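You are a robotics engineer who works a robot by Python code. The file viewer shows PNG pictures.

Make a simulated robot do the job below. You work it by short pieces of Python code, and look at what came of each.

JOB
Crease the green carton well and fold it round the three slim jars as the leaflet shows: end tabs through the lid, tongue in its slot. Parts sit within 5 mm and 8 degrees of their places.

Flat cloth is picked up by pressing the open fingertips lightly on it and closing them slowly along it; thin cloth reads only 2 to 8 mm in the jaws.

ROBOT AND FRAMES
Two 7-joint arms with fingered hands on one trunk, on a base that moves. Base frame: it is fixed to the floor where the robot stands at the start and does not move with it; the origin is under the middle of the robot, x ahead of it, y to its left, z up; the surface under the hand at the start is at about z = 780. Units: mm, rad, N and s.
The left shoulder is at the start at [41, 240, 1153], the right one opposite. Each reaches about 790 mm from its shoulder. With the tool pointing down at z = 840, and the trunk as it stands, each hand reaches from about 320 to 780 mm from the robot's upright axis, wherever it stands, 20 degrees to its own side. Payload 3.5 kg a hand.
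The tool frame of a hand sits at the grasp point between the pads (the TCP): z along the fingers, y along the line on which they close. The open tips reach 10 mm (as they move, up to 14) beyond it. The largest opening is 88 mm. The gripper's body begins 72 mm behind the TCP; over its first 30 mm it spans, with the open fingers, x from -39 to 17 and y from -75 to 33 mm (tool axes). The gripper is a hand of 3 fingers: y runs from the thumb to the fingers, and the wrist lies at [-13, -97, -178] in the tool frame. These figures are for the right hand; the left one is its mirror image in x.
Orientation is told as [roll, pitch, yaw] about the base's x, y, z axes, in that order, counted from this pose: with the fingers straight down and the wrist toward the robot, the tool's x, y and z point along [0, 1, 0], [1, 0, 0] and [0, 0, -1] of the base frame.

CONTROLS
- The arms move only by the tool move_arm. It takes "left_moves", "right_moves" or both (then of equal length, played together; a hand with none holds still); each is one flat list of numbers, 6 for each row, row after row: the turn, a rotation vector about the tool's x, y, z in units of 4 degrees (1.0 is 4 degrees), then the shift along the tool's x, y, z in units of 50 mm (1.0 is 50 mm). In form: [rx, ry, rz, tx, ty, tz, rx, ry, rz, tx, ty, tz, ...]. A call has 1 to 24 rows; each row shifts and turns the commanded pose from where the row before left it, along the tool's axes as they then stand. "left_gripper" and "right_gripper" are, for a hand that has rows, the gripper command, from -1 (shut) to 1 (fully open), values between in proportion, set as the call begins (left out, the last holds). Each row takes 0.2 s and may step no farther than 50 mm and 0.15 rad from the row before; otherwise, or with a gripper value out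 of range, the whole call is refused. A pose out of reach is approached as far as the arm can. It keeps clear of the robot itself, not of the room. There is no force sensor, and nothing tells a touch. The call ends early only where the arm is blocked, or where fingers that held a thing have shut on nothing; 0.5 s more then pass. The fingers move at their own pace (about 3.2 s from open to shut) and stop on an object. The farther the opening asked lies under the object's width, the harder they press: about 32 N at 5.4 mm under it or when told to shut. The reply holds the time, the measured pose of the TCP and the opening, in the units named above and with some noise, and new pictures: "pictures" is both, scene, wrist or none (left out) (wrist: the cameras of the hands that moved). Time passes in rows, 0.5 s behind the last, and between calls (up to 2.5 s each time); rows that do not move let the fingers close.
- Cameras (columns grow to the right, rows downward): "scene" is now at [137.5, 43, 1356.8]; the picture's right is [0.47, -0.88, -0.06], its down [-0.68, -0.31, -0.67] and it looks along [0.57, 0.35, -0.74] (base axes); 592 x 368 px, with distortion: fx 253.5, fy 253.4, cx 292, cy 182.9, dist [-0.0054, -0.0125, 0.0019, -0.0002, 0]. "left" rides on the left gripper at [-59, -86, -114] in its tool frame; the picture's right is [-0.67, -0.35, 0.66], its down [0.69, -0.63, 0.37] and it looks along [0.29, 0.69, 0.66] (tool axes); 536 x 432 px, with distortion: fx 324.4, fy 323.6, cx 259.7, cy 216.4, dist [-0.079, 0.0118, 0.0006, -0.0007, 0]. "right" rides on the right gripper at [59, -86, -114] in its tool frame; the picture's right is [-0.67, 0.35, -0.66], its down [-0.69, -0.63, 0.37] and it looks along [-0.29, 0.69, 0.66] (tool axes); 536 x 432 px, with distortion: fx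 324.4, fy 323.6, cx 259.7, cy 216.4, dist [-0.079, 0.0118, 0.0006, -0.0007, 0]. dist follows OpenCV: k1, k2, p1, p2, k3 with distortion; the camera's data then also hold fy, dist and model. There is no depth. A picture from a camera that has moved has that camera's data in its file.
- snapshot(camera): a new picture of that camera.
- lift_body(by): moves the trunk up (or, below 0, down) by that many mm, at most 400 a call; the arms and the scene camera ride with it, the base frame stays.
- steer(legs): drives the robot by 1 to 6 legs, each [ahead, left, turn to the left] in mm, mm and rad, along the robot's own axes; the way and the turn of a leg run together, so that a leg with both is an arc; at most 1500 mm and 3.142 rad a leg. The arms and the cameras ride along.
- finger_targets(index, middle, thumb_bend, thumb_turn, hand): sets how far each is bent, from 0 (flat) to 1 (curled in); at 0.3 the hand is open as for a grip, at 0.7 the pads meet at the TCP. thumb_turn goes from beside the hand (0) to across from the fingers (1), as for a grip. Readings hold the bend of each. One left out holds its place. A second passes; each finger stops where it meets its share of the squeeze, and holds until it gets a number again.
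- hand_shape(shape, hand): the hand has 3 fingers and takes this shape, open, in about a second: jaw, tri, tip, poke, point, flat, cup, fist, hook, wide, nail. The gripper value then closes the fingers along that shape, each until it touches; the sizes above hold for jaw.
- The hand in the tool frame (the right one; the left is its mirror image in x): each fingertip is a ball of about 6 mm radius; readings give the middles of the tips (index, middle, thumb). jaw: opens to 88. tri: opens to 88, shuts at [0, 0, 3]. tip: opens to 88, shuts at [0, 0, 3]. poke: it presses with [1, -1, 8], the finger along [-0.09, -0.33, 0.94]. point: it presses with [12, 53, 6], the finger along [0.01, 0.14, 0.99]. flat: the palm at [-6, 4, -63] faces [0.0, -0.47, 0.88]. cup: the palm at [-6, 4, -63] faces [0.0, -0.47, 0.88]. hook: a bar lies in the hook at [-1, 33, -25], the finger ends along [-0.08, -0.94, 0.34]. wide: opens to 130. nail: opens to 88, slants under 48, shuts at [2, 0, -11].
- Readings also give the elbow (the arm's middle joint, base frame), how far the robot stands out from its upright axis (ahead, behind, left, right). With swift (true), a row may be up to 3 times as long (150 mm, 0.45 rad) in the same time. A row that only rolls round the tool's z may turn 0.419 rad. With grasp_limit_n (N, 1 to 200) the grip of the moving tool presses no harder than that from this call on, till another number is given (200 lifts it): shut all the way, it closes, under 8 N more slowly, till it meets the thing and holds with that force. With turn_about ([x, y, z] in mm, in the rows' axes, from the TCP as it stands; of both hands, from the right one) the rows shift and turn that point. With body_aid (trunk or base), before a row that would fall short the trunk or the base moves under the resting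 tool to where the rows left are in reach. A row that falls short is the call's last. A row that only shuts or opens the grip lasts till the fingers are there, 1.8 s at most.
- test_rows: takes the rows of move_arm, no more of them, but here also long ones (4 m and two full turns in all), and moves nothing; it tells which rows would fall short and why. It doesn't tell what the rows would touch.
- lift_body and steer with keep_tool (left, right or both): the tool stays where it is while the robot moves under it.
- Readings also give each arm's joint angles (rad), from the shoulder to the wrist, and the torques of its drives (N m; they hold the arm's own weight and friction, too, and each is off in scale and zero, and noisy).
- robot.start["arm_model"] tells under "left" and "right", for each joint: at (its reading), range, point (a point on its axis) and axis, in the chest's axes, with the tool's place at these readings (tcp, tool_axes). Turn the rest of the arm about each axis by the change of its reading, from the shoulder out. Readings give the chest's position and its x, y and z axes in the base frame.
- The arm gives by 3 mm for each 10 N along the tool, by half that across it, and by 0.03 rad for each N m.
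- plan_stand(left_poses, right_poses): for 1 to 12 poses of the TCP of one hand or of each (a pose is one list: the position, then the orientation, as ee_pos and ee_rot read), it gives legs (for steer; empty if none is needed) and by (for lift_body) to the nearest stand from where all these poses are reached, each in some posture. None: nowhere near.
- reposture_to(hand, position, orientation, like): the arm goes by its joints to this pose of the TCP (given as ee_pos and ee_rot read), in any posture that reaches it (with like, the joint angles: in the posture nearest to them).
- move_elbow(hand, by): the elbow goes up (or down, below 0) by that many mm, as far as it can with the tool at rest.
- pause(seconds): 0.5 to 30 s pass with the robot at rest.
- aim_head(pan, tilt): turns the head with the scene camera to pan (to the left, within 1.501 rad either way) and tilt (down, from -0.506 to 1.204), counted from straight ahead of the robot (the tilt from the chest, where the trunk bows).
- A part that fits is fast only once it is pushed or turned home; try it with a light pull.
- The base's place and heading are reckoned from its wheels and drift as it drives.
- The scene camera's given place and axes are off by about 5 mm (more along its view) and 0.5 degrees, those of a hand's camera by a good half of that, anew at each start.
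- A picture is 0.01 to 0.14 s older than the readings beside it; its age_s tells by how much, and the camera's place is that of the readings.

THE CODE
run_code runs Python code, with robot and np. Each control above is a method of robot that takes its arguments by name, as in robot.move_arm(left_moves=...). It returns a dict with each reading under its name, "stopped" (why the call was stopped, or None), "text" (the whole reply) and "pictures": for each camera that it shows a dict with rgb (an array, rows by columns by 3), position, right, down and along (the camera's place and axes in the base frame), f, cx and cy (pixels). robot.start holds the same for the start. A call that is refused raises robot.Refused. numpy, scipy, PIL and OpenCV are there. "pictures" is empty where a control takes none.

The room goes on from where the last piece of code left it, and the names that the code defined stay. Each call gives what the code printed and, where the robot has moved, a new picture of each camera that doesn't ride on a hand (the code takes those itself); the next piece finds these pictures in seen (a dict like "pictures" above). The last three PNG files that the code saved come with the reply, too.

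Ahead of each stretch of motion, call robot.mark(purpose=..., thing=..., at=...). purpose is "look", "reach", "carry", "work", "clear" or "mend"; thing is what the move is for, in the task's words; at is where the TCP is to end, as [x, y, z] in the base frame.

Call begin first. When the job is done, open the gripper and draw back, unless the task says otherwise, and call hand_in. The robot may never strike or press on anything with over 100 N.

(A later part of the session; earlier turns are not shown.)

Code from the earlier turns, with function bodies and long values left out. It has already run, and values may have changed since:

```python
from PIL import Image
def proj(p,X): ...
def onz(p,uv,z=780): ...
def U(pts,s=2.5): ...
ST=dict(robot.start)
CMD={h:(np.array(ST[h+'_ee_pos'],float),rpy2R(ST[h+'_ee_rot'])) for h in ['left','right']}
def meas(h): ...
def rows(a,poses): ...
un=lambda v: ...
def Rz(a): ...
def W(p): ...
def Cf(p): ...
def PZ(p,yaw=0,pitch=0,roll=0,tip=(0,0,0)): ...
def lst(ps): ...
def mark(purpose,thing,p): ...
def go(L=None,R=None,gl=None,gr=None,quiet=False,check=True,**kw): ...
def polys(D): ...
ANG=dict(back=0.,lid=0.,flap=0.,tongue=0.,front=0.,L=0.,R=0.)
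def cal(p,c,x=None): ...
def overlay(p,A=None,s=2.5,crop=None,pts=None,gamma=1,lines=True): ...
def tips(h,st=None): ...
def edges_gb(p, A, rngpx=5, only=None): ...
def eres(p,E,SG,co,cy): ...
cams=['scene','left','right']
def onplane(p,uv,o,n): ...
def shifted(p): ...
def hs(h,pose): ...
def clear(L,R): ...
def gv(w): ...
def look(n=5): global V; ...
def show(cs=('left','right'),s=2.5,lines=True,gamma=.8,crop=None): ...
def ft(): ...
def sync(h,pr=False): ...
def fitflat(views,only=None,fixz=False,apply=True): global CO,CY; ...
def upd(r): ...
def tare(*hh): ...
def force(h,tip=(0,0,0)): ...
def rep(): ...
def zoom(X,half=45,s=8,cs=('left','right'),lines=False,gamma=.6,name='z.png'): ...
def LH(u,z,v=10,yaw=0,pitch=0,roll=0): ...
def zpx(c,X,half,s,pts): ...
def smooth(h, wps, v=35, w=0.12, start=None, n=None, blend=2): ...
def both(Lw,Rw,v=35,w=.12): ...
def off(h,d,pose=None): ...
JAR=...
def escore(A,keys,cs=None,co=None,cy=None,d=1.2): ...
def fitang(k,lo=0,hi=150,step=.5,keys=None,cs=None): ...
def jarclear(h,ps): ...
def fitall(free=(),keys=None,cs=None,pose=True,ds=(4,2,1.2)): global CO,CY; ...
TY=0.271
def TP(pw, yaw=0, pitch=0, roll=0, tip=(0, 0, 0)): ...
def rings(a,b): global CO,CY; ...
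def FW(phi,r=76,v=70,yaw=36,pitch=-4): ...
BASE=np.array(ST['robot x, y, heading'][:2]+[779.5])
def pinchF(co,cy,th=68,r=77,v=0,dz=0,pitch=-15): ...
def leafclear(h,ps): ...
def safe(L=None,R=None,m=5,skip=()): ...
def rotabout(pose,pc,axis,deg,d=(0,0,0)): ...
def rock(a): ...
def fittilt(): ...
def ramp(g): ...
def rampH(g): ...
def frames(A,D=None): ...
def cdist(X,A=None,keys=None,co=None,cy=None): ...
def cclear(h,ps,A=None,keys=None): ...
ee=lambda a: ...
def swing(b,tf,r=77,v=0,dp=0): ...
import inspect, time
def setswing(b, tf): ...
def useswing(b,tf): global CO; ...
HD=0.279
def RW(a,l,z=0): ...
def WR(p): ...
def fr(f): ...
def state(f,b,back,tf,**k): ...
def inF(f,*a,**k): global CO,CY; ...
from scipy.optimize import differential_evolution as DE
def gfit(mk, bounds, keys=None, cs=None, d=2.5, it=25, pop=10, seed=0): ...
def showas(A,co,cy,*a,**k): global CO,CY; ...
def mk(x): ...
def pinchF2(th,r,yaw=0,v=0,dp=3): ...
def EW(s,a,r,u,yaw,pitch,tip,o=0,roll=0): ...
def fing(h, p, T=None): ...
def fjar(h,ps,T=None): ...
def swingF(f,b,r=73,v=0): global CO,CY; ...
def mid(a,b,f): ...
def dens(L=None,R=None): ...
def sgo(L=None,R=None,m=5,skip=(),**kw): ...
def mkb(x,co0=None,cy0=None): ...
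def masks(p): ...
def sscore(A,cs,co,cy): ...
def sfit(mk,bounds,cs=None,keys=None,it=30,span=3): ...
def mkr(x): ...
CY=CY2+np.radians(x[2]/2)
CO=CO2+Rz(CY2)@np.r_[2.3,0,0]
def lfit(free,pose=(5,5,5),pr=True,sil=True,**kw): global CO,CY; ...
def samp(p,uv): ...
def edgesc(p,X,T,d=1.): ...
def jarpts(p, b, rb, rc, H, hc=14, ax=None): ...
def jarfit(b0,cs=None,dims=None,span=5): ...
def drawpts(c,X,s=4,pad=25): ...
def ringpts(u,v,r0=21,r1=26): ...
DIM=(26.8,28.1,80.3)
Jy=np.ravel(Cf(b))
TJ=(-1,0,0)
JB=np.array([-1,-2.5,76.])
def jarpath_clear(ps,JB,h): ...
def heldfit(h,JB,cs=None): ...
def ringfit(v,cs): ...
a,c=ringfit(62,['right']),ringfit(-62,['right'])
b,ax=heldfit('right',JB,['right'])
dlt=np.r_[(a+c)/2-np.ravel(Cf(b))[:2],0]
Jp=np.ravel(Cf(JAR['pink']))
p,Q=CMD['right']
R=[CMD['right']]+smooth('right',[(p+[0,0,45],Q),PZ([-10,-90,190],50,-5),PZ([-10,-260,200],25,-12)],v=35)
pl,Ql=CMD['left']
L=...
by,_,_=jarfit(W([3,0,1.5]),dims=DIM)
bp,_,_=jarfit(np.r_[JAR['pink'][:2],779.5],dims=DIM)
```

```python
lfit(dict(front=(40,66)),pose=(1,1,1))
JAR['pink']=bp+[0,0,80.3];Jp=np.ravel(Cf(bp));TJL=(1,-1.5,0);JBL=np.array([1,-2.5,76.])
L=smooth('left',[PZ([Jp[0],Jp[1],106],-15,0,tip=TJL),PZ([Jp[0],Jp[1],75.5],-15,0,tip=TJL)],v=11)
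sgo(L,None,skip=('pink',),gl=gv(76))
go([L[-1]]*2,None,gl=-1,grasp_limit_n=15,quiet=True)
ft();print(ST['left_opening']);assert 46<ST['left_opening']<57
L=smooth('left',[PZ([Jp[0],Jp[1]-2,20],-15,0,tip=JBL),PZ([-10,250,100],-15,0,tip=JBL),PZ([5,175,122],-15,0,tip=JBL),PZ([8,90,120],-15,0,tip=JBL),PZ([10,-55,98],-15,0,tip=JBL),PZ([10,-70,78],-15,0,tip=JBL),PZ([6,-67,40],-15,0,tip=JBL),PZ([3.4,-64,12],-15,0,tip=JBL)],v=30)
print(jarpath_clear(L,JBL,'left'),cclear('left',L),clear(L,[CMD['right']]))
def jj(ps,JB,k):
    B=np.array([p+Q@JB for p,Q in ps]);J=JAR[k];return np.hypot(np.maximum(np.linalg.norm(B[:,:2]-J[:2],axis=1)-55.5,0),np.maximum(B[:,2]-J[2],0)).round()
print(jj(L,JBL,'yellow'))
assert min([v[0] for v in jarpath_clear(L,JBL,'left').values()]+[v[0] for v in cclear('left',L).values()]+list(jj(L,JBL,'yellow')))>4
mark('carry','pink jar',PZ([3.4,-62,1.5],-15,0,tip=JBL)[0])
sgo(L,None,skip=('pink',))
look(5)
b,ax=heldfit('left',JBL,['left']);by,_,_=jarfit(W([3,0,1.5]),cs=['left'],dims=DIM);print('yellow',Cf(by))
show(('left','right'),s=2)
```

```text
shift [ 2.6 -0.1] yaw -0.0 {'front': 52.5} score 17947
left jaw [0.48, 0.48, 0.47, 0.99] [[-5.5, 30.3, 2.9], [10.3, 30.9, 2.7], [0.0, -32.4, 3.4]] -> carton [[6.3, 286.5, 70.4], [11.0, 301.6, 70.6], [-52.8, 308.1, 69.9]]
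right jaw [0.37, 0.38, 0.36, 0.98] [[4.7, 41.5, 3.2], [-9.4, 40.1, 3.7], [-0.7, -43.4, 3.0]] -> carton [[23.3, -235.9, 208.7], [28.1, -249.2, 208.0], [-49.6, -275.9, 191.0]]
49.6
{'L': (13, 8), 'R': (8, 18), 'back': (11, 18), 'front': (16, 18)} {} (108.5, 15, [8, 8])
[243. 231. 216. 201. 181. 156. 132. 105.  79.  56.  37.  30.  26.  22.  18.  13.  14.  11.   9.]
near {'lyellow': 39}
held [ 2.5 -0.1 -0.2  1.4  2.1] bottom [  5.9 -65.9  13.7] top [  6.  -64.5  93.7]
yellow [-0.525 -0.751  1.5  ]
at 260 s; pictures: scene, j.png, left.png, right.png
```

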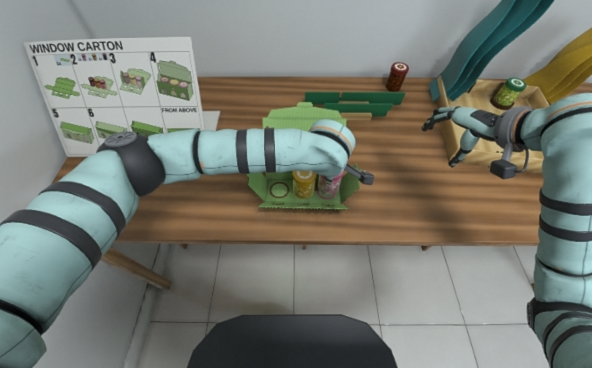

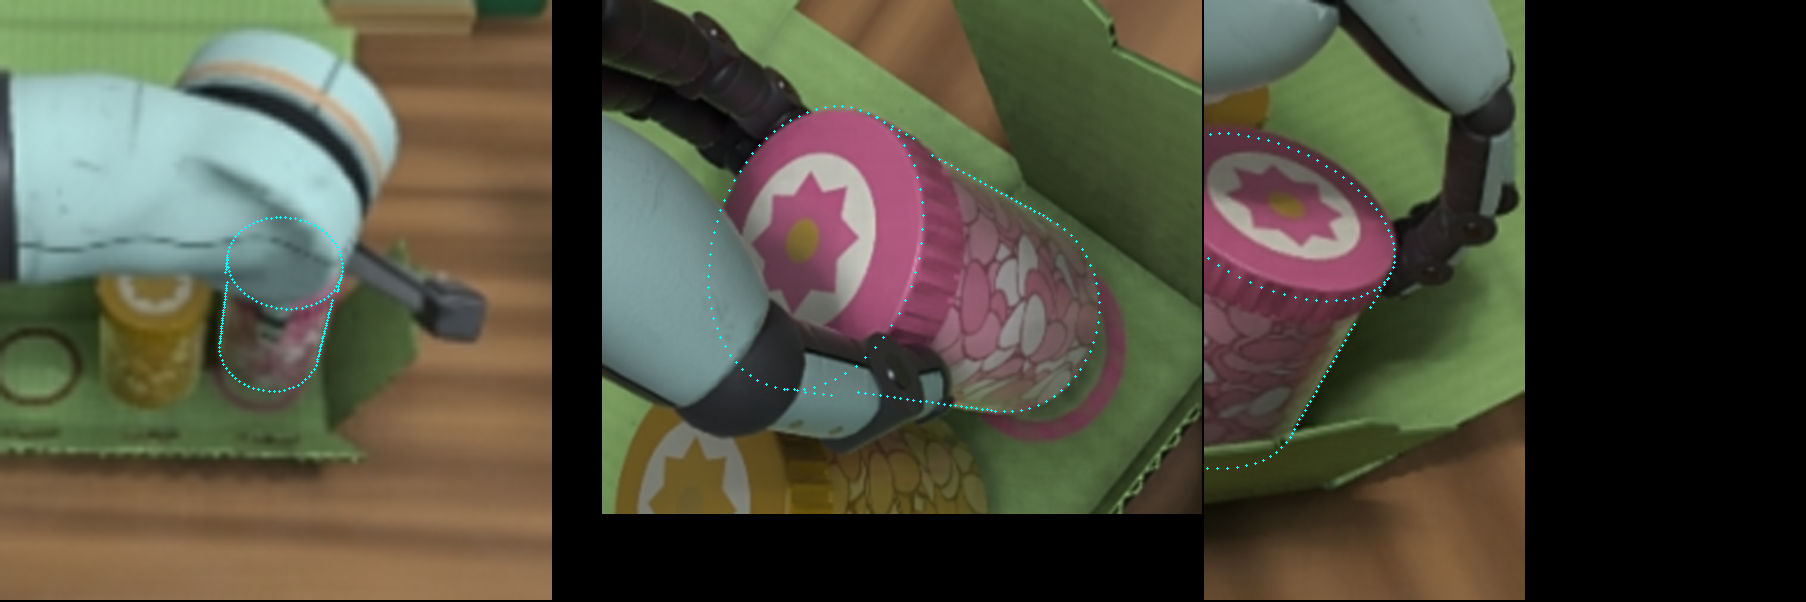

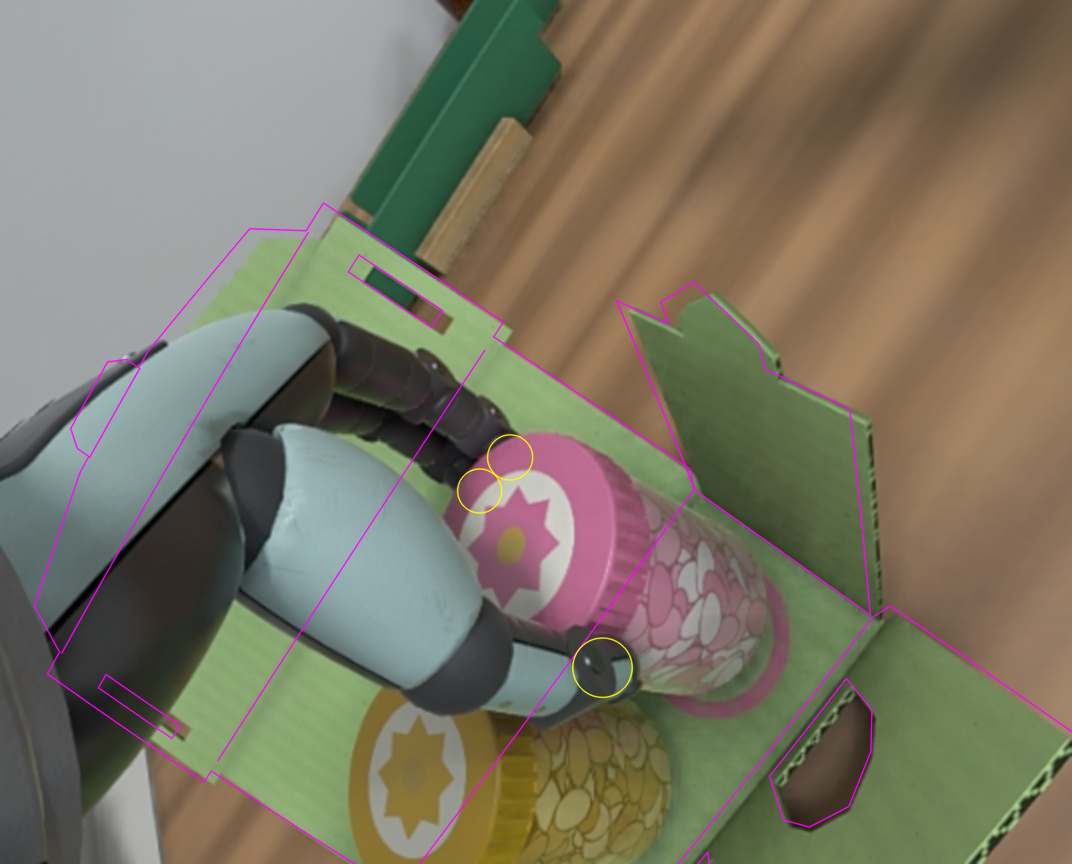

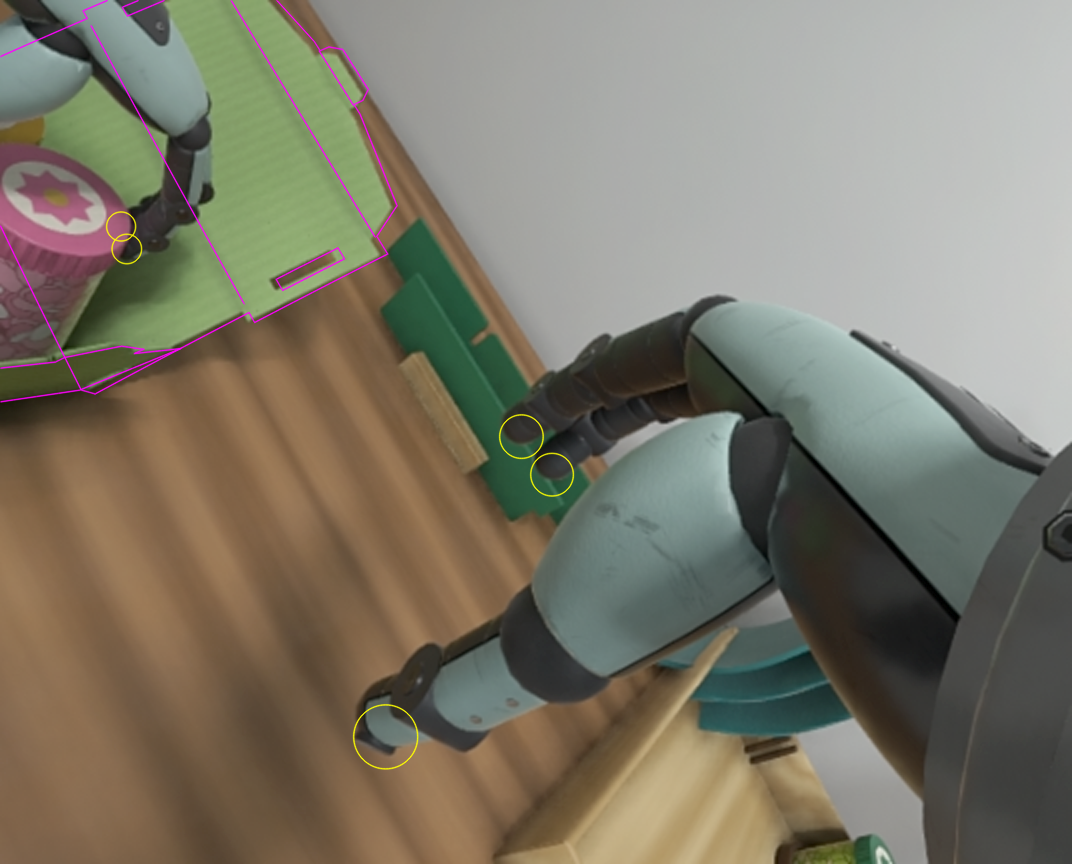

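```python
lfit(dict(back=(44,54),front=(48,60),R=(64,75)),pose=(5,4,3))
c=ringfit(-62,['left']);print('ring',c,'jar',Cf(b),'yellow',Cf(by))
dlt=np.r_[c-np.ravel(Cf(b))[:2],0];print(dlt)
Image.fromarray(drawpts('left',ringpts(*c,20.8,25.9)[0])).save('r.png')
assert np.linalg.norm(dlt)<8 and np.linalg.norm(c-[3.3,-62])<3
p,Q=CMD['left'];L=[(p+Rz(CY)@dlt*f+[0,0,-z],Q) for f,z in ((.7,3),(1,7.5),(1,10.5),(1,11.7))]
sgo(L,None,skip=('pink','yellow'))
look(5);bp,_,_=jarfit(W([3,-62,1.5]),cs=['left'],dims=DIM);print('pink',Cf(bp))
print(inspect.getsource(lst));print(WR(JAR['red']))
show(('left',),s=2,lines=False)
```

```text
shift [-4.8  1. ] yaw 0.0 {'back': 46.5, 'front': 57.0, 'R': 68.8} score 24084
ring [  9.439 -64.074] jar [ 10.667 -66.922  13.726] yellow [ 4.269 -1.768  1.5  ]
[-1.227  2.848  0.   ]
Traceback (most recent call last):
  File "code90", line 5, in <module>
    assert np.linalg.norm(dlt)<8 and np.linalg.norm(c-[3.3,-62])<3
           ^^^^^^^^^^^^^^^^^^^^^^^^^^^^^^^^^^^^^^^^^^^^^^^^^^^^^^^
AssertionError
at 260 s; pictures: r.png
```

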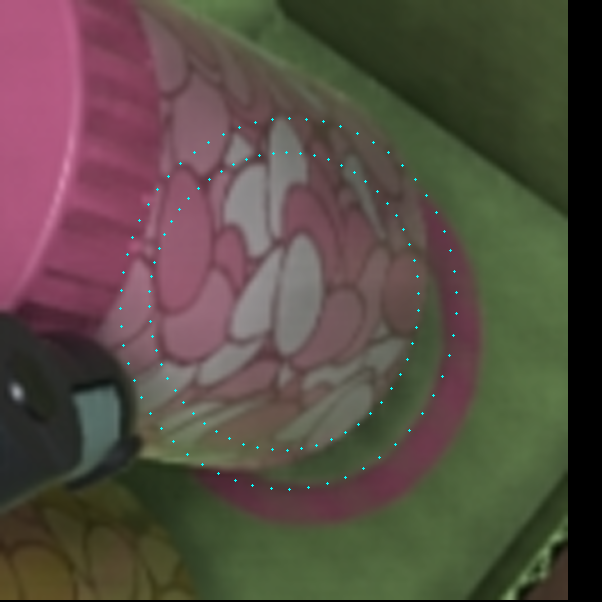

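```python
def arcpts(u,v,lo,hi):
    a=np.radians(np.linspace(lo,hi,40));e=np.c_[np.cos(a),np.sin(a),0*a];t=np.c_[-np.sin(a),np.cos(a),0*a]@Rz(CY).T
    return W(np.r_[e*20.8,e*25.9]+[u,v,1.5]),np.r_[t,t]
def arcfit(v,cs,lo=130,hi=225):
    return DE(lambda x:-sum(edgesc(V[c],*arcpts(x[0],x[1],lo,hi),d=.8) for c in cs),[(-6,12),(v-8,v+8)],maxiter=30,seed=0,polish=False).x
c=arcfit(-62,['left']);print('ring',c,'jar',Cf(b),'yellow',Cf(by),'scene ring',arcfit(-62,['scene']),ringfit(62,['scene']))
Image.fromarray(drawpts('left',ringpts(*c,20.8,25.9)[0])).save('r.png')
```

```text
ring [  9.837 -62.323] jar [ 10.667 -66.922  13.726] yellow [ 4.269 -1.768  1.5  ] scene ring [  4.971 -62.817] [ 5.275 61.243]
at 260 s; pictures: r.png
```

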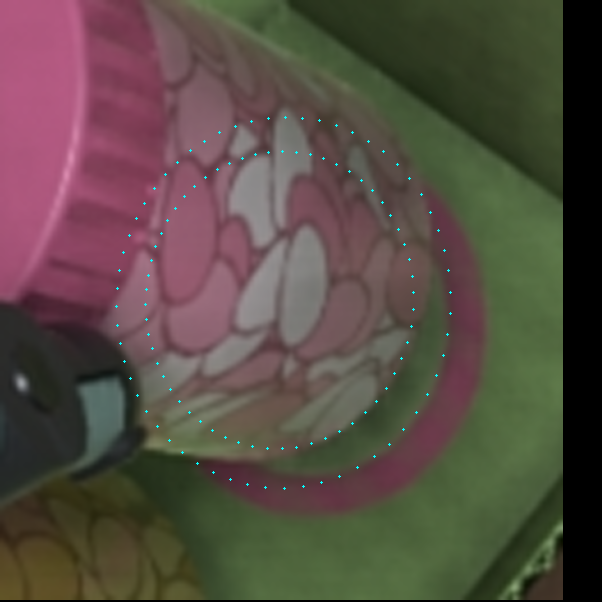

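```python
def arcfit(v,cs,lo=130,hi=225):
    a=np.radians(np.linspace(lo,hi,50));e=np.c_[np.cos(a),np.sin(a),0*a]
    def f(x):
        s=0
        for c in cs:
            for r,w in ((20,1),(21.7,-1),(25,-1),(26.7,1)):
                q=samp(V[c],proj(V[c],W(e*r+[x[0],x[1],1.5])));s+=w*((q[:,1]-q[:,0])/(q[:,1]+q[:,0]+1)).sum()
        return -s
    return DE(f,[(-6,12),(v-8,v+8)],maxiter=30,seed=0,polish=False).x
c=arcfit(-62,['left']);dlt=np.r_[c-np.ravel(Cf(b))[:2],0];print(c,dlt)
Image.fromarray(drawpts('left',ringpts(*c,20.8,25.9)[0])).save('r.png')
assert np.linalg.norm(dlt)<9 and np.linalg.norm(c-[4.8,-62.8])<2
dlt*=.9
p,Q=CMD['left'];L=[(p+Rz(CY)@dlt*f+[0,0,-z],Q) for f,z in ((.7,3),(1,7.5),(1,10.5),(1,11.7))]
sgo(L,None,skip=('pink','yellow'))
look(5);bp,_,_=jarfit(W([3,-62,1.5]),cs=['left'],dims=DIM);print('pink',Cf(bp))
print(WR(JAR['red']))
show(('left',),s=2,lines=False)
```

```text
[  4.336 -62.732] [-6.331  4.19   0.   ]
pink [  5.764 -61.314   1.5  ]
[ 922.983 -358.491   81.647]
at 261 s; pictures: scene, r.png, left.png
```

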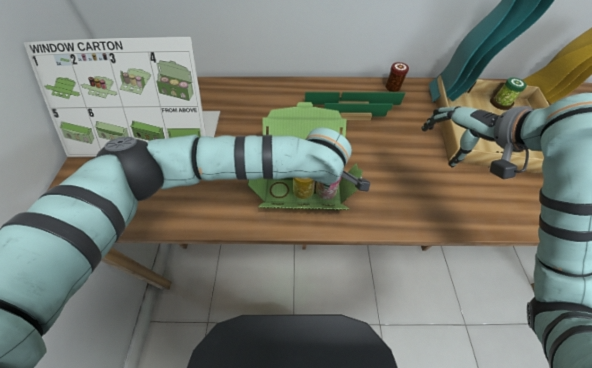

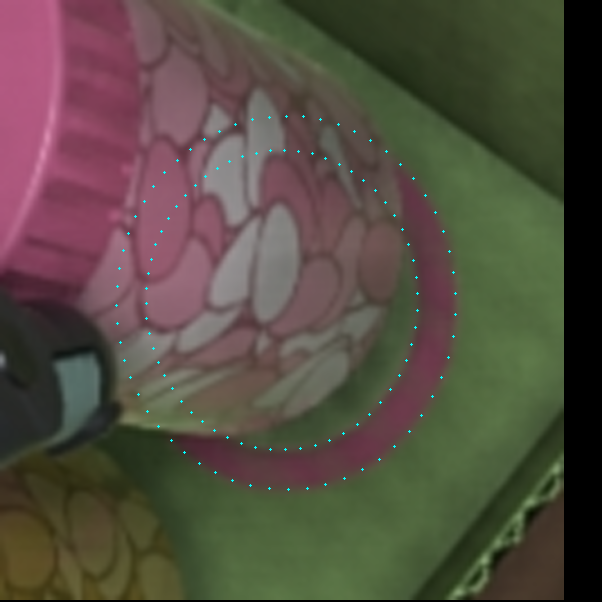

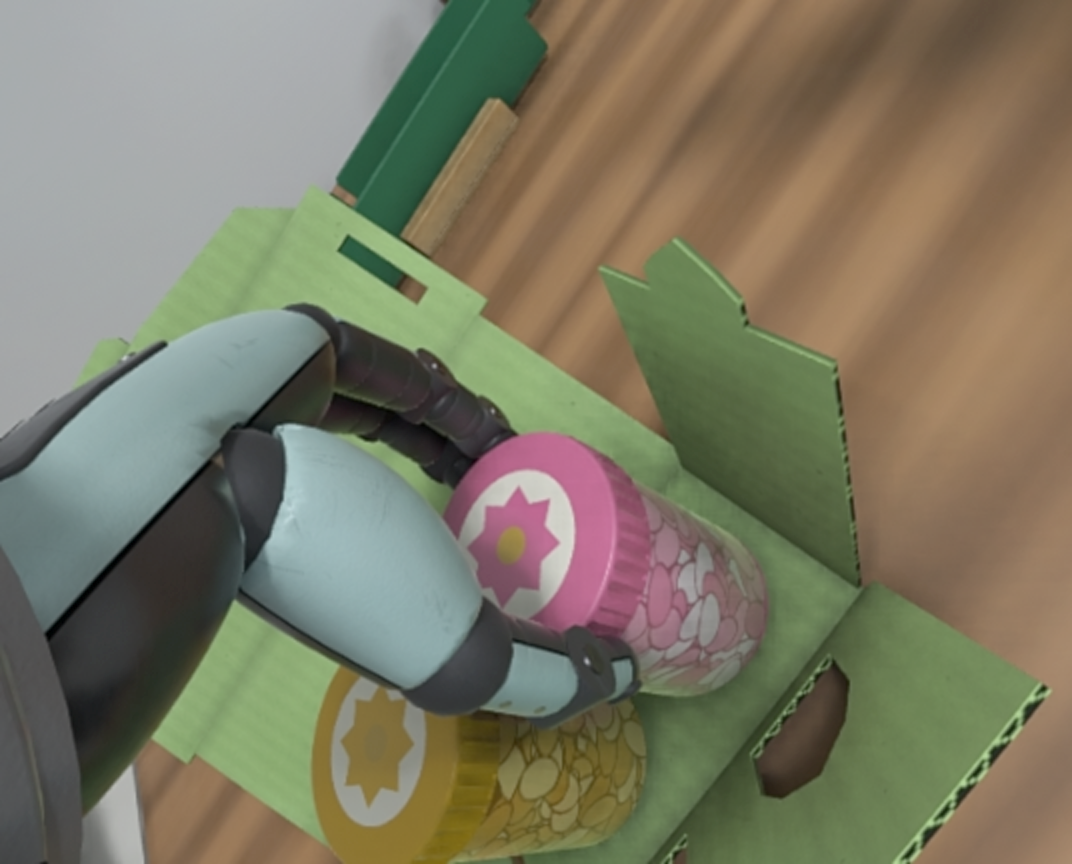

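```python
JAR['pink']=W([4.5,-62,81.8]);JAR['yellow']=W([4.5,-1,81.8])
p,Q=CMD['left']
L=[CMD['left']]+smooth('left',[(p+[0,0,45],Q),PZ([-30,60,200],-20,-8),PZ([-70,230,270],-30,-15)],v=38)
mark('clear','pink jar',L[-1][0])
sgo(L,None,skip=('pink','yellow'),gl=gv(70))
look(5)
print('table back',WR(onz(V['scene'],U([800,153],2),779.5)),'front',WR(onz(V['scene'],U([700,488],2),779.5)))
br,_,_=jarfit(np.r_[JAR['red'][:2],779.5],cs=['scene'],dims=DIM,span=12);print('red',WR(br))
print({k:v for k,v in ST.items() if 'out' in k or 'chest' in k or 'trunk' in k or 'base' in k})
for pit in (0,-12,-25):
  for yaw in (-10,10):
    ps=[TP(br+[0,0,75.5],yaw,pit),TP(br+[0,0,190],yaw,pit)]
    r=robot.plan_stand(right_poses=lst(ps));print(pit,yaw,r['text'])
    r=robot.plan_stand(right_poses=lst(ps+[PZ([4,62,77],25,pit),PZ([4,62,200],25,pit)]));print('  +place',r['text'])
```

```text
table back [[ 990.905 -402.435    0.   ]] front [[ 342.222 -133.02     0.   ]]
red [ 926.843 -362.724    0.   ]
{'trunk travel left (down, up)': [-231.0, 224.0], 'stands out': [526.0, 249.0, 593.0, 485.0], 'chest position': [-79.8, 216.7, 1154.8], 'chest axes': [[0.9519, 0.2752, -0.1349], [-0.2777, 0.9607, -0.0001], [0.1296, 0.0376, 0.9909]], "left joints allow a turn about the tool's z of": [1.92, -0.175], 'left hand out of reach, approached as far as the arm can': 'row 4 (row 4: joint 1, 4 at its end (1 is at the shoulder); short by 12.0 mm and 0.017 rad)', "right joints allow a turn about the tool's z of": [1.047, -4.712]}
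0 -10 legs: [[225.0, -75.0, 0.0], [0.0, 0.0, 0.262]]
by: -100.0
  +place legs: [[225.0, -150.0, 0.0], [0.0, 0.0, 0.262]]
by: -100.0
0 10 legs: [[225.0, -150.0, 0.0], [0.0, 0.0, 0.262]]
by: -100.0
  +place legs: [[225.0, -150.0, 0.0], [0.0, 0.0, 0.262]]
by: -100.0
-12 -10 legs: [[225.0, -75.0, 0.0]]
by: -100.0
  +place legs: [[150.0, -300.0, 0.0], [0.0, 0.0, 0.524]]
by: -100.0
-12 10 legs: [[225.0, 0.0, 0.0], [0.0, 0.0, 0.262]]
by: -100.0
  +place legs: [[150.0, -300.0, 0.0], [0.0, 0.0, 0.524]]
by: -100.0
-25 -10 legs: [[225.0, 0.0, 0.0]]
by: -100.0
  +place legs: [[150.0, -150.0, 0.0], [0.0, 0.0, 0.262]]
by: -100.0
-25 10 legs: [[225.0, -75.0, 0.0]]
by: -100.0
  +place legs: [[150.0, -150.0, 0.0], [0.0, 0.0, 0.262]]
by: -100.0
at 265 s; pictures: scene
```

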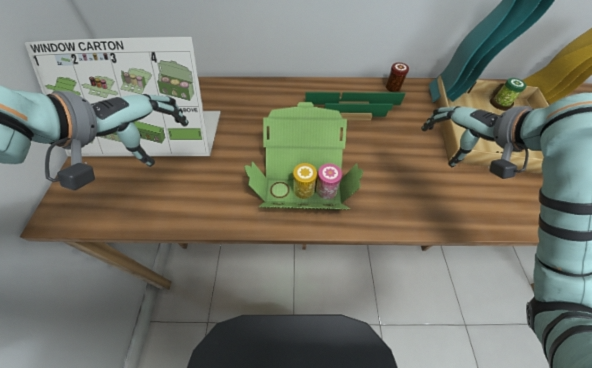

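```python
ST.pop('left hand out of reach, approached as far as the arm can',None)
def tq(a,l,th,yaw,pit,z=75.5):
    d=Rz(-th)@(WR(br)-[a,l,0]);p=TP(RW(d[0],d[1],z),yaw-np.degrees(th),pit)
    t=robot.test_rows(right_moves=rows(CMD['right'],[p]))['text'];print((a,l,th,yaw,pit),t.split('right fingertips')[0].replace('\n',' ')[:420])
for a,l,th in [(0,0,0),(60,0,0),(110,0,0),(60,-120,0),(110,-120,0),(60,-120,.3),(110,-120,.3)]:
    for pit in (0,-12): tq(a,l,th,0,pit)
```

```text
(0, 0, 0, 0, 0) right hand would fall short: row 1 (row 1: the arm is stretched; short by 188.0 mm and 0.175 rad; no clear posture reaches the last pose from here; it does with the base 200.0 mm ahead and 0.0 to the left and the trunk moved by -150.0; with body_aid the robot looks for a place from which the rows are in reach) 
(0, 0, 0, 0, -12) right hand would fall short: row 1 (row 1: the arm is stretched; short by 170.0 mm and 0.14 rad; no clear posture reaches the last pose from here; it does with the base 200.0 mm ahead and 0.0 to the left and the trunk moved by -150.0; with body_aid the robot looks for a place from which the rows are in reach) 
(60, 0, 0, 0, 0) right hand would fall short: row 1 (row 1: the arm is stretched; short by 131.0 mm and 0.14 rad; no clear posture reaches the last pose from here; it does with the base 200.0 mm ahead and 0.0 to the left; with body_aid the robot looks for a place from which the rows are in reach) 
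(60, 0, 0, 0, -12) right hand would fall short: row 1 (row 1: the arm is stretched; short by 110.0 mm and 0.105 rad; the last pose is in reach with the trunk moved by -200.0 mm; with body_aid the robot looks for a place from which the rows are in reach) 
(110, 0, 0, 0, 0) right hand would fall short: row 1 (row 1: the arm is stretched; short by 83.0 mm and 0.105 rad; the last pose is in reach with the trunk moved by -200.0 mm; with body_aid the robot looks for a place from which the rows are in reach) 
(110, 0, 0, 0, -12) right hand would fall short: row 1 (row 1: the arm is stretched; short by 61.0 mm and 0.07 rad; the last pose is in reach with the trunk moved by -200.0 mm; with body_aid the robot looks for a place from which the rows are in reach) 
(60, -120, 0, 0, 0) right hand would fall short: row 1 (row 1: the arm is stretched; short by 116.0 mm and 0.122 rad; no clear posture reaches the last pose from here; it does with the base 100.0 mm ahead and 0.0 to the left and the trunk moved by -150.0; with body_aid the robot looks for a place from which the rows are in reach) 
(60, -120, 0, 0, -12) right hand would fall short: row 1 (row 1: the arm is stretched; short by 95.0 mm and 0.105 rad; the last pose is in reach with the trunk moved by -200.0 mm; with body_aid the robot looks for a place from which the rows are in reach) 
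(110, -120, 0, 0, 0) right hand would fall short: row 1 (row 1: the arm is stretched; short by 68.0 mm and 0.087 rad; the last pose is in reach with the trunk moved by -150.0 mm; with body_aid the robot looks for a place from which the rows are in reach) 
(110, -120, 0, 0, -12) right hand would fall short: row 1 (row 1: the arm is stretched; short by 45.0 mm and 0.052 rad; the last pose is in reach with the trunk moved by -150.0 mm; with body_aid the robot looks for a place from which the rows are in reach) 
(60, -120, 0.3, 0, 0) right hand would fall short: row 1 (row 1: the arm is stretched; short by 58.0 mm and 0.105 rad; the last pose is in reach with the trunk moved by -150.0 mm; with body_aid the robot looks for a place from which the rows are in reach) 
(60, -120, 0.3, 0, -12) right hand would fall short: row 1 (row 1: the arm is stretched; short by 31.0 mm and 0.052 rad; the last pose is in reach with the trunk moved by -150.0 mm; with body_aid the robot looks for a place from which the rows are in reach) 
(110, -120, 0.3, 0, 0) right hand would fall short: row 1 (row 1: the arm is stretched; short by 9.0 mm and 0.017 rad; the last pose is in reach with the trunk moved by -100.0 mm; with body_aid the robot looks for a place from which the rows are in reach) 
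(110, -120, 0.3, 0, -12) every row is in reach
at 265 s; pictures: scene
```

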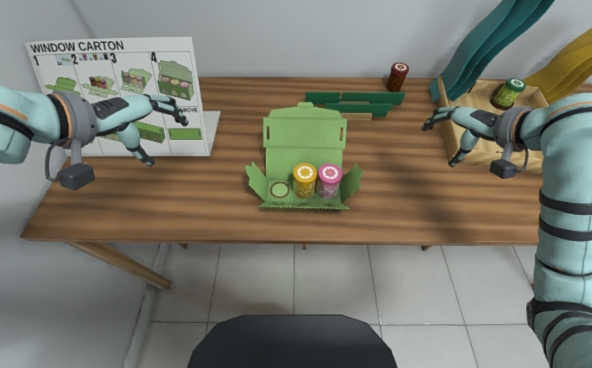

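```python
for a,l,th in [(80,-200,.5),(80,-220,.6),(95,-200,.5),(70,-260,.7),(95,-230,.6)]:
    for yaw,pit in ((0,0),(15,0),(15,-6)): tq(a,l,th,yaw,pit)
print([k for k in ST])
```

```text
(80, -200, 0.5, 0, 0) every row is in reach 
(80, -200, 0.5, 15, 0) right hand would fall short: row 1 (row 1: the arm is stretched; short by 6.0 mm and 0.017 rad; the last pose is in reach with the trunk moved by -100.0 mm; with body_aid the robot looks for a place from which the rows are in reach) 
(80, -200, 0.5, 15, -6) every row is in reach 
(80, -220, 0.6, 0, 0) every row is in reach 
(80, -220, 0.6, 15, 0) every row is in reach 
(80, -220, 0.6, 15, -6) every row is in reach 
(95, -200, 0.5, 0, 0) every row is in reach 
(95, -200, 0.5, 15, 0) every row is in reach 
(95, -200, 0.5, 15, -6) every row is in reach 
(70, -260, 0.7, 0, 0) every row is in reach 
(70, -260, 0.7, 15, 0) every row is in reach 
(70, -260, 0.7, 15, -6) every row is in reach 
(95, -230, 0.6, 0, 0) every row is in reach 
(95, -230, 0.6, 15, 0) every row is in reach 
(95, -230, 0.6, 15, -6) every row is in reach 
['stopped', 'text', 'time_s', 'left_ee_pos', 'left_ee_rot', 'left_opening', 'left_shape', 'left_bend', 'left_fingertips', 'left_joint angles', 'left_joint torques', 'left_elbow', 'right_ee_pos', 'right_ee_rot', 'right_opening', 'right_shape', 'right_bend', 'right_fingertips', 'right_joint angles', 'right_joint torques', 'right_elbow', 'trunk travel left (down, up)', 'robot x, y, heading', 'stands out', 'chest position', 'chest axes', 'head pan, tilt', 'pictures', 'arm_model', "left joints allow a turn about the tool's z of", "right joints allow a turn about the tool's z of"]
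at 265 s; pictures: scene
```

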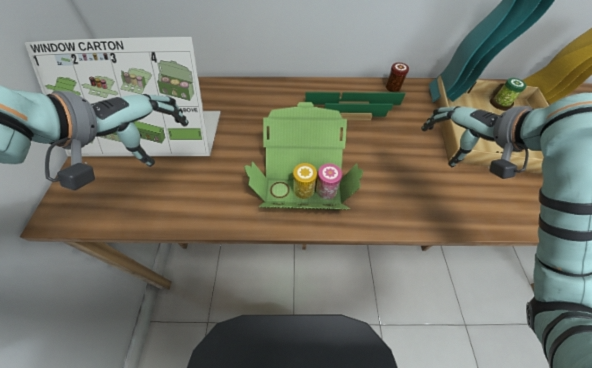

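```python
def arcleg(a,l,th):
    d=(Rz(-th/2)@np.array([a,l,0.]))/np.sinc(th/2/np.pi);return [float(d[0]),float(d[1]),float(th)]
def resync():
    global BASE,HD
    for h in ('left','right'): CMD[h]=sync(h)
    x=ST['robot x, y, heading'];BASE=np.array([x[0],x[1],779.5]);HD=x[2]
print(ST['robot x, y, heading']);HOME=list(ST['robot x, y, heading'])
JAR['red']=br+[0,0,80.3]
mark('reach','dark red jar',br+[0,0,75.5])
r=upd(robot.steer(legs=[arcleg(85,-210,.55)]));print(r['stopped'],ST['robot x, y, heading'])
resync()
R=smooth('right',[TP(br+Rz(TY)@[-60,0,150],8,-5),TP(br+Rz(TY)@[-18,0,128],5,0)],v=38)
print(cclear('right',R))
sgo(None,R,gr=gv(76),skip=('red',))
look(5)
br2,_,_=jarfit(br,cs=['right'],dims=DIM,span=18);print(br2-br)
Image.fromarray(np.hstack([drawpts(c,jarpts(V[c],br2,*DIM)[0]) for c in ('scene','right')])).save('j.png')
show(('scene','right'),s=2)
```

```text
[-90.2, 210.9, 0.279]
None [47.7, 32.3, 0.831]
{}
[-2.663  4.398  0.   ]
at 270 s; pictures: scene, j.png, scene.png, right.png
```

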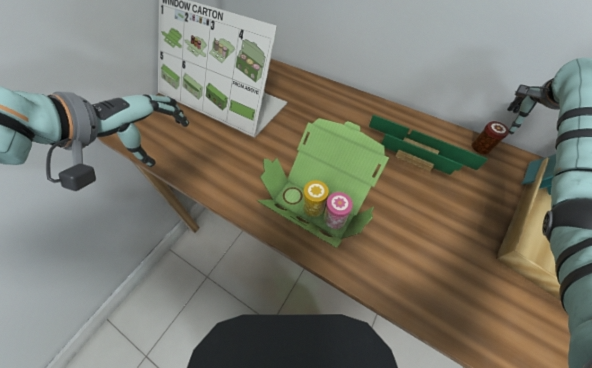

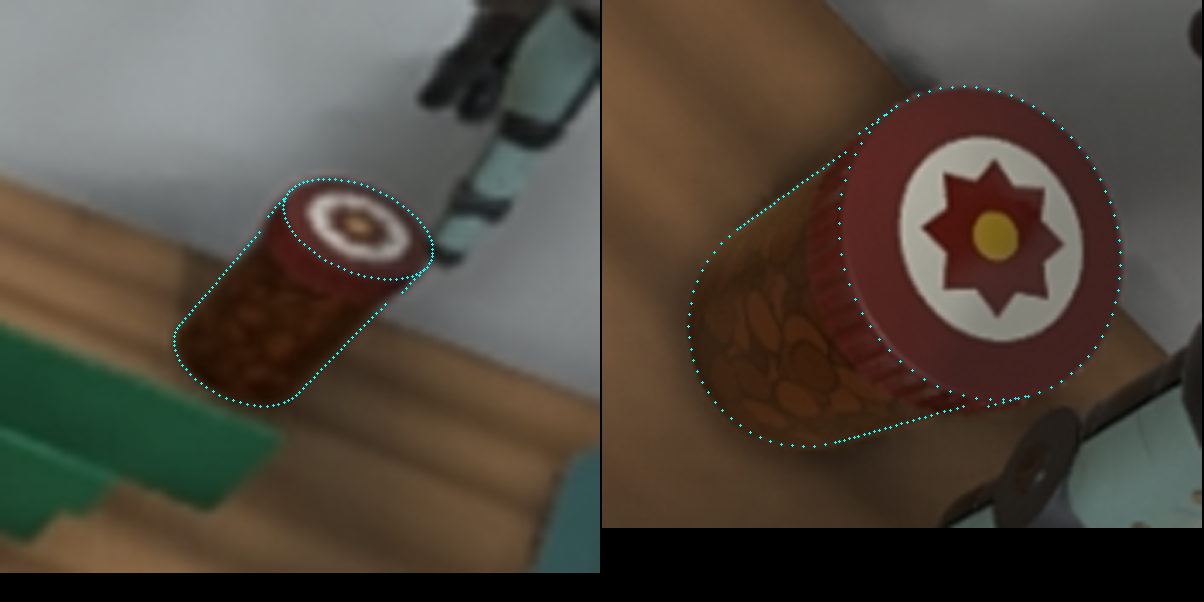

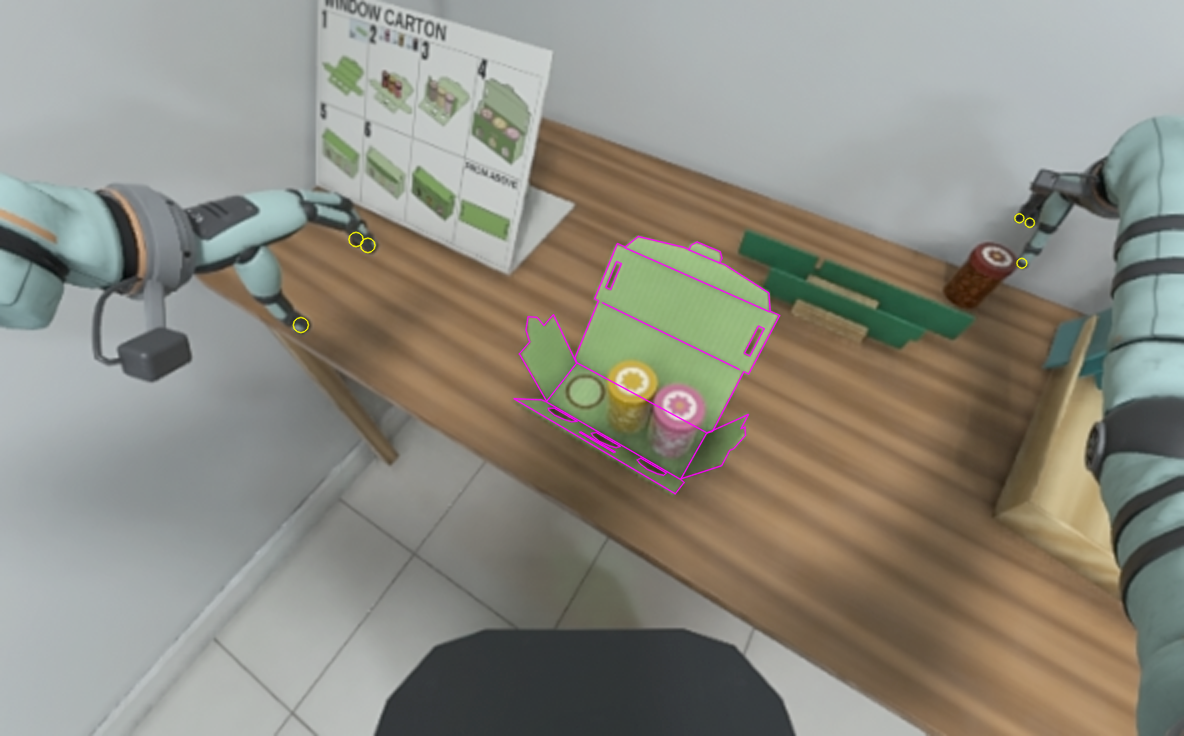

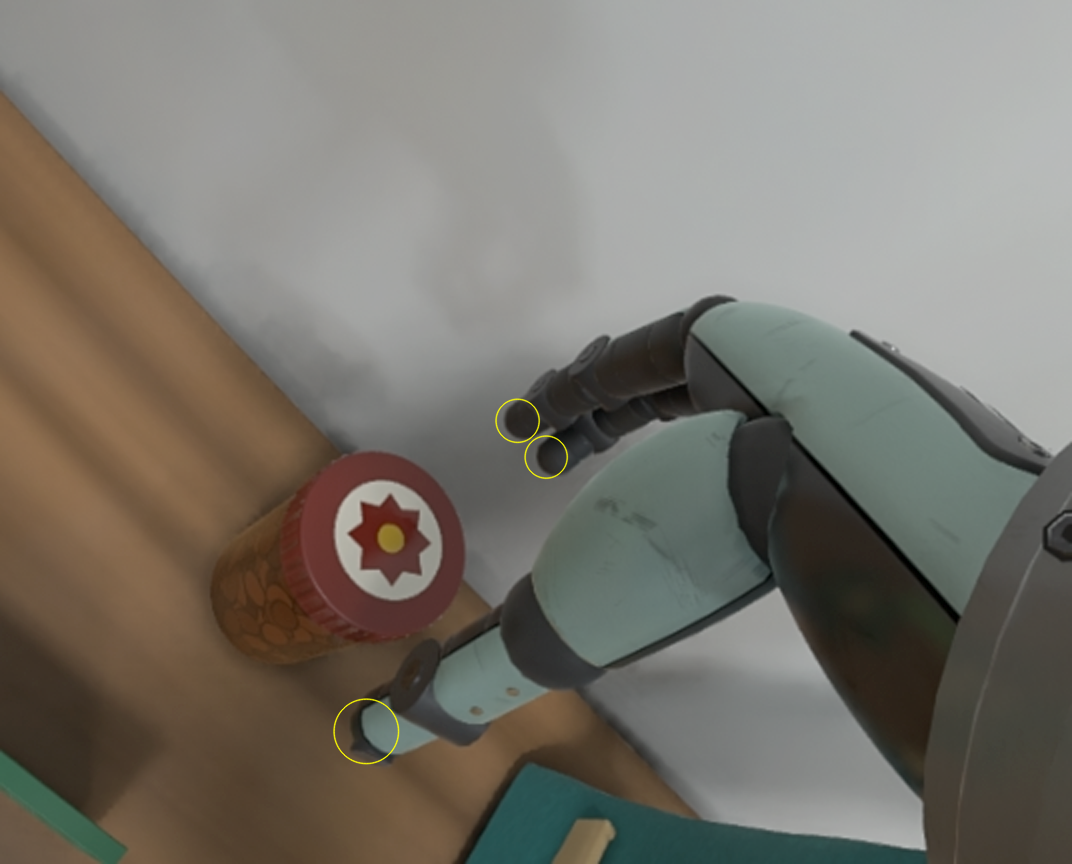

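```python
e=(np.ravel(onz(V['right'],U([300,412],2),779.5))-br2)@Rz(TY);print('edge behind jar',e)
assert e[0]>60
JAR['red']=br2+[0,0,80.3];TJ=(-1,-1,0)
R=smooth('right',[TP(br2+[0,0,104],5,0,tip=TJ),TP(br2+[0,0,75.5],5,0,tip=TJ)],v=13)
sgo(None,R,skip=('red',),gr=gv(70))
go(None,[R[-1]]*2,gr=-1,grasp_limit_n=15,quiet=True)
print(ST['right_opening'],ST['right_fingertips']);assert 46<ST['right_opening']<57
JB=np.array([-1,-1,75.5])
R=smooth('right',[TP(br2+[0,0,20],5,0,tip=JB),TP(br2+Rz(TY)@[-15,0,85],6,0,tip=JB),TP(br2+Rz(TY)@[-90,10,130],15,0,tip=JB),TP(br2+Rz(TY)@[-330,90,140],48,0,tip=JB)],v=36)
print(jarpath_clear(R,JB,'right'))
mark('carry','dark red jar',PZ([3.4,62,1.5],15,0,tip=JB)[0])
sgo(None,R,skip=('red',))
print(Cf(CMD['right'][0]),CO,CY)
```

```text
edge behind jar [62.759 46.28   0.   ]
49.6 [[5.2, 31.2, 2.7], [-9.4, 30.1, 2.9], [0.4, -32.1, 3.3]]
{}
[ 118.139 -234.658  215.5  ] [381.823 318.756 779.5  ] 0.25602156528978176
at 277 s; pictures: scene
```

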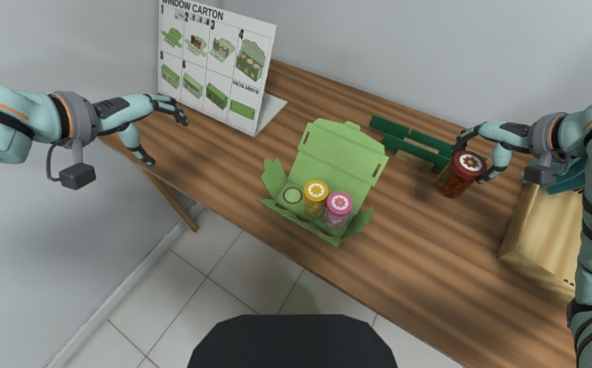

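```python
tgt=W([-475,0,0]);d=WR(tgt);th=CY-HD;leg=arcleg(d[0],d[1],th);print(leg)
def sweep(p,leg):
    o=[]
    for f in np.linspace(0,1,12):
        t=leg[2]*f;dd=Rz(t/2)@np.array([leg[0]*f,leg[1]*f,0])*np.sinc(t/2/np.pi);o.append((RW(*(dd+Rz(t)@WR(p[0]))),Rz(t)@p[1]))
    return o
sr,sl=sweep(CMD['right'],leg),sweep(CMD['left'],leg);print(jarpath_clear(sr,JB,'right'),Cf(sr[-1][0]),leafclear('left',sl))
assert not jarpath_clear(sr,JB,'right') and leafclear('left',sl)>30
r=upd(robot.steer(legs=[leg]));print(r['stopped'],ST['robot x, y, heading']);resync()
look(5);lfit(dict(back=(44,52),front=(48,62)),pose=(14,14,3))
R=smooth('right',[PZ([0,-120,135],15,0,tip=JB),PZ([8,0,115],15,0,tip=JB),PZ([10,58,102],15,0,tip=JB),PZ([10,70,80],15,0,tip=JB),PZ([6,67,40],15,0,tip=JB),PZ([3.4,64,12],15,0,tip=JB)],v=30)
JAR['pink']=W([3.5,-62,81.8]);JAR['yellow']=W([3.5,0,81.8])
print(jarpath_clear(R,JB,'right'),cclear('right',R),clear([CMD['left']],R),jj(R,JB,'yellow'))
show(('scene','right'),s=2)
```

```text
[-21.68827750374826, 209.9518904002953, -0.5749784347102183]
{} [ -66.645 -314.846  215.5  ] 272
None [-75.8, 194.3, 0.259]
shift [-0.8 -1.5] yaw 0.1 {'back': 46.9, 'front': 56.3} score 25764
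{'L': (8, 17), 'back': (11, 17), 'front': (15, 17)} {} (72.9, 14, [13, 8]) [264. 236. 208. 181. 154. 128. 103.  80.  58.  43.  39.  34.  28.  22.  13.  13.  10.   9.]
at 279 s; pictures: scene, scene.png, right.png
```

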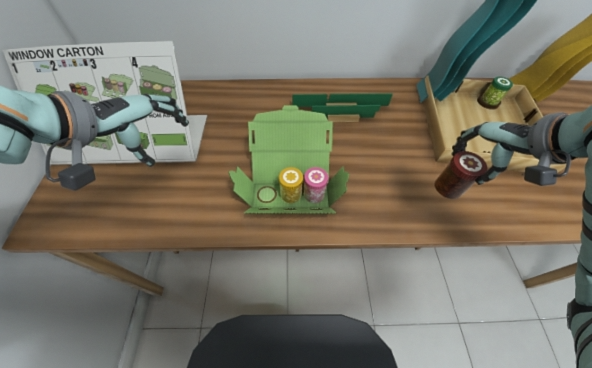

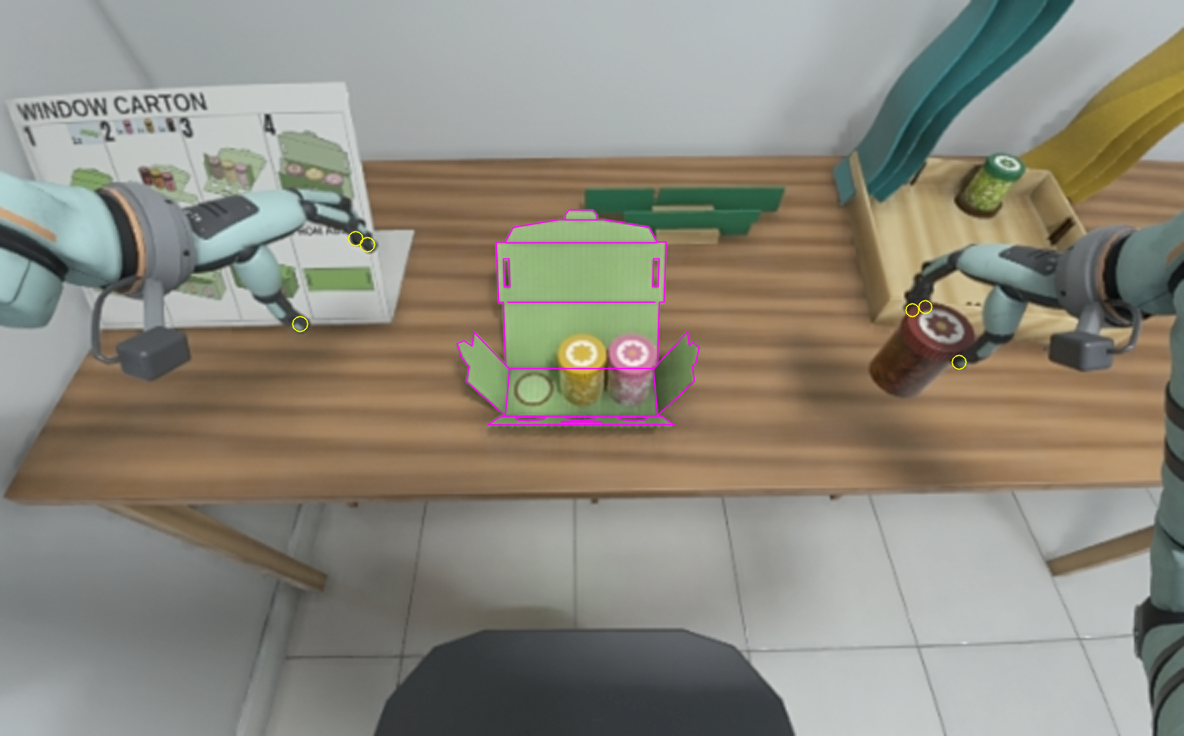

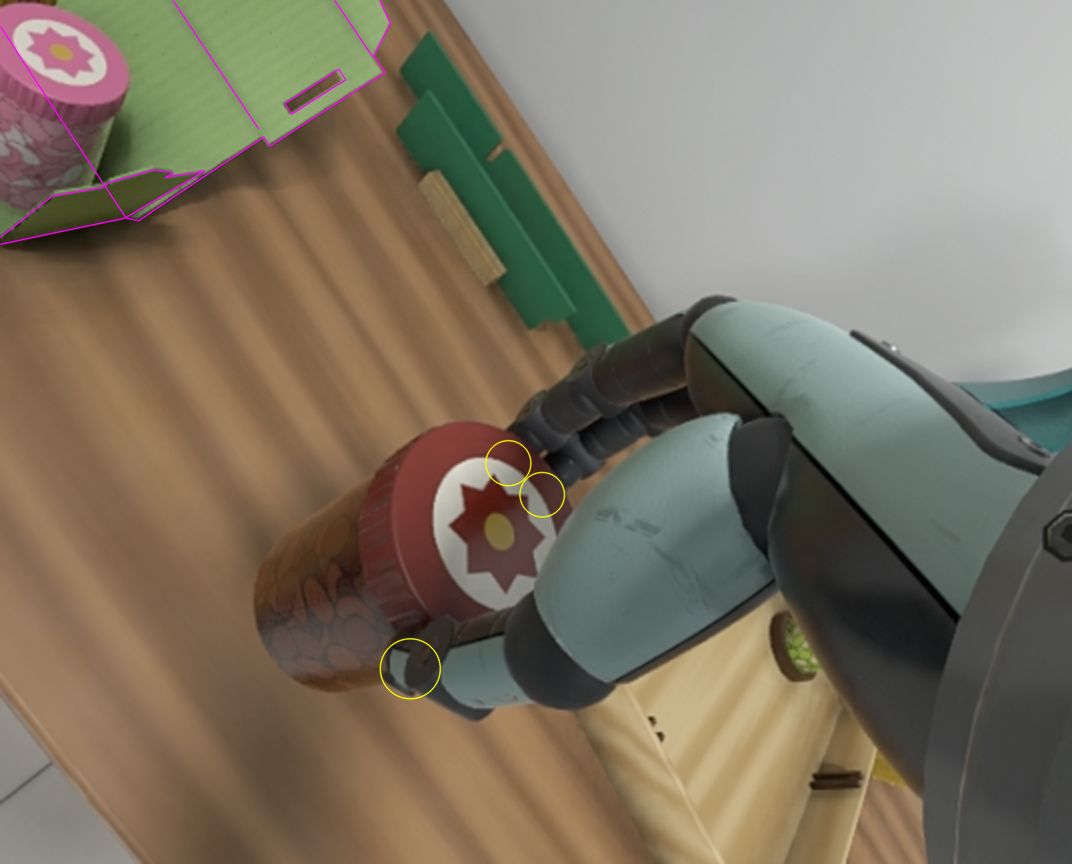

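```python
sgo(None,R,skip=('red',))
look(5)
lfit(dict(back=(44,52),front=(48,62),L=(64,72)),pose=(4,4,2))
b,ax=heldfit('right',JB,['right']);by,_,_=jarfit(W([3,0,1.5]),cs=['right'],dims=DIM);print('yellow',Cf(by))
c=arcfit(62,['right'],135,230);dlt=np.r_[c-np.ravel(Cf(b))[:2],0];print(c,dlt)
Image.fromarray(drawpts('right',ringpts(*c,20.8,25.9)[0])).save('r.png')
```

```text
shift [ 0.6 -0.3] yaw 0.0 {'back': 45.7, 'front': 56.0, 'L': 69.1} score 25382
held [ 1.1  2.2 -0.  -0.2  1.5] bottom [ 3.5 66.4 12.4] top [ 3.4 66.2 92.4]
yellow [ 4.168 -2.231  1.5  ]
[ 4.486 62.437] [ 1.021 -3.925  0.   ]
at 284 s; pictures: scene, j.png, r.png
```

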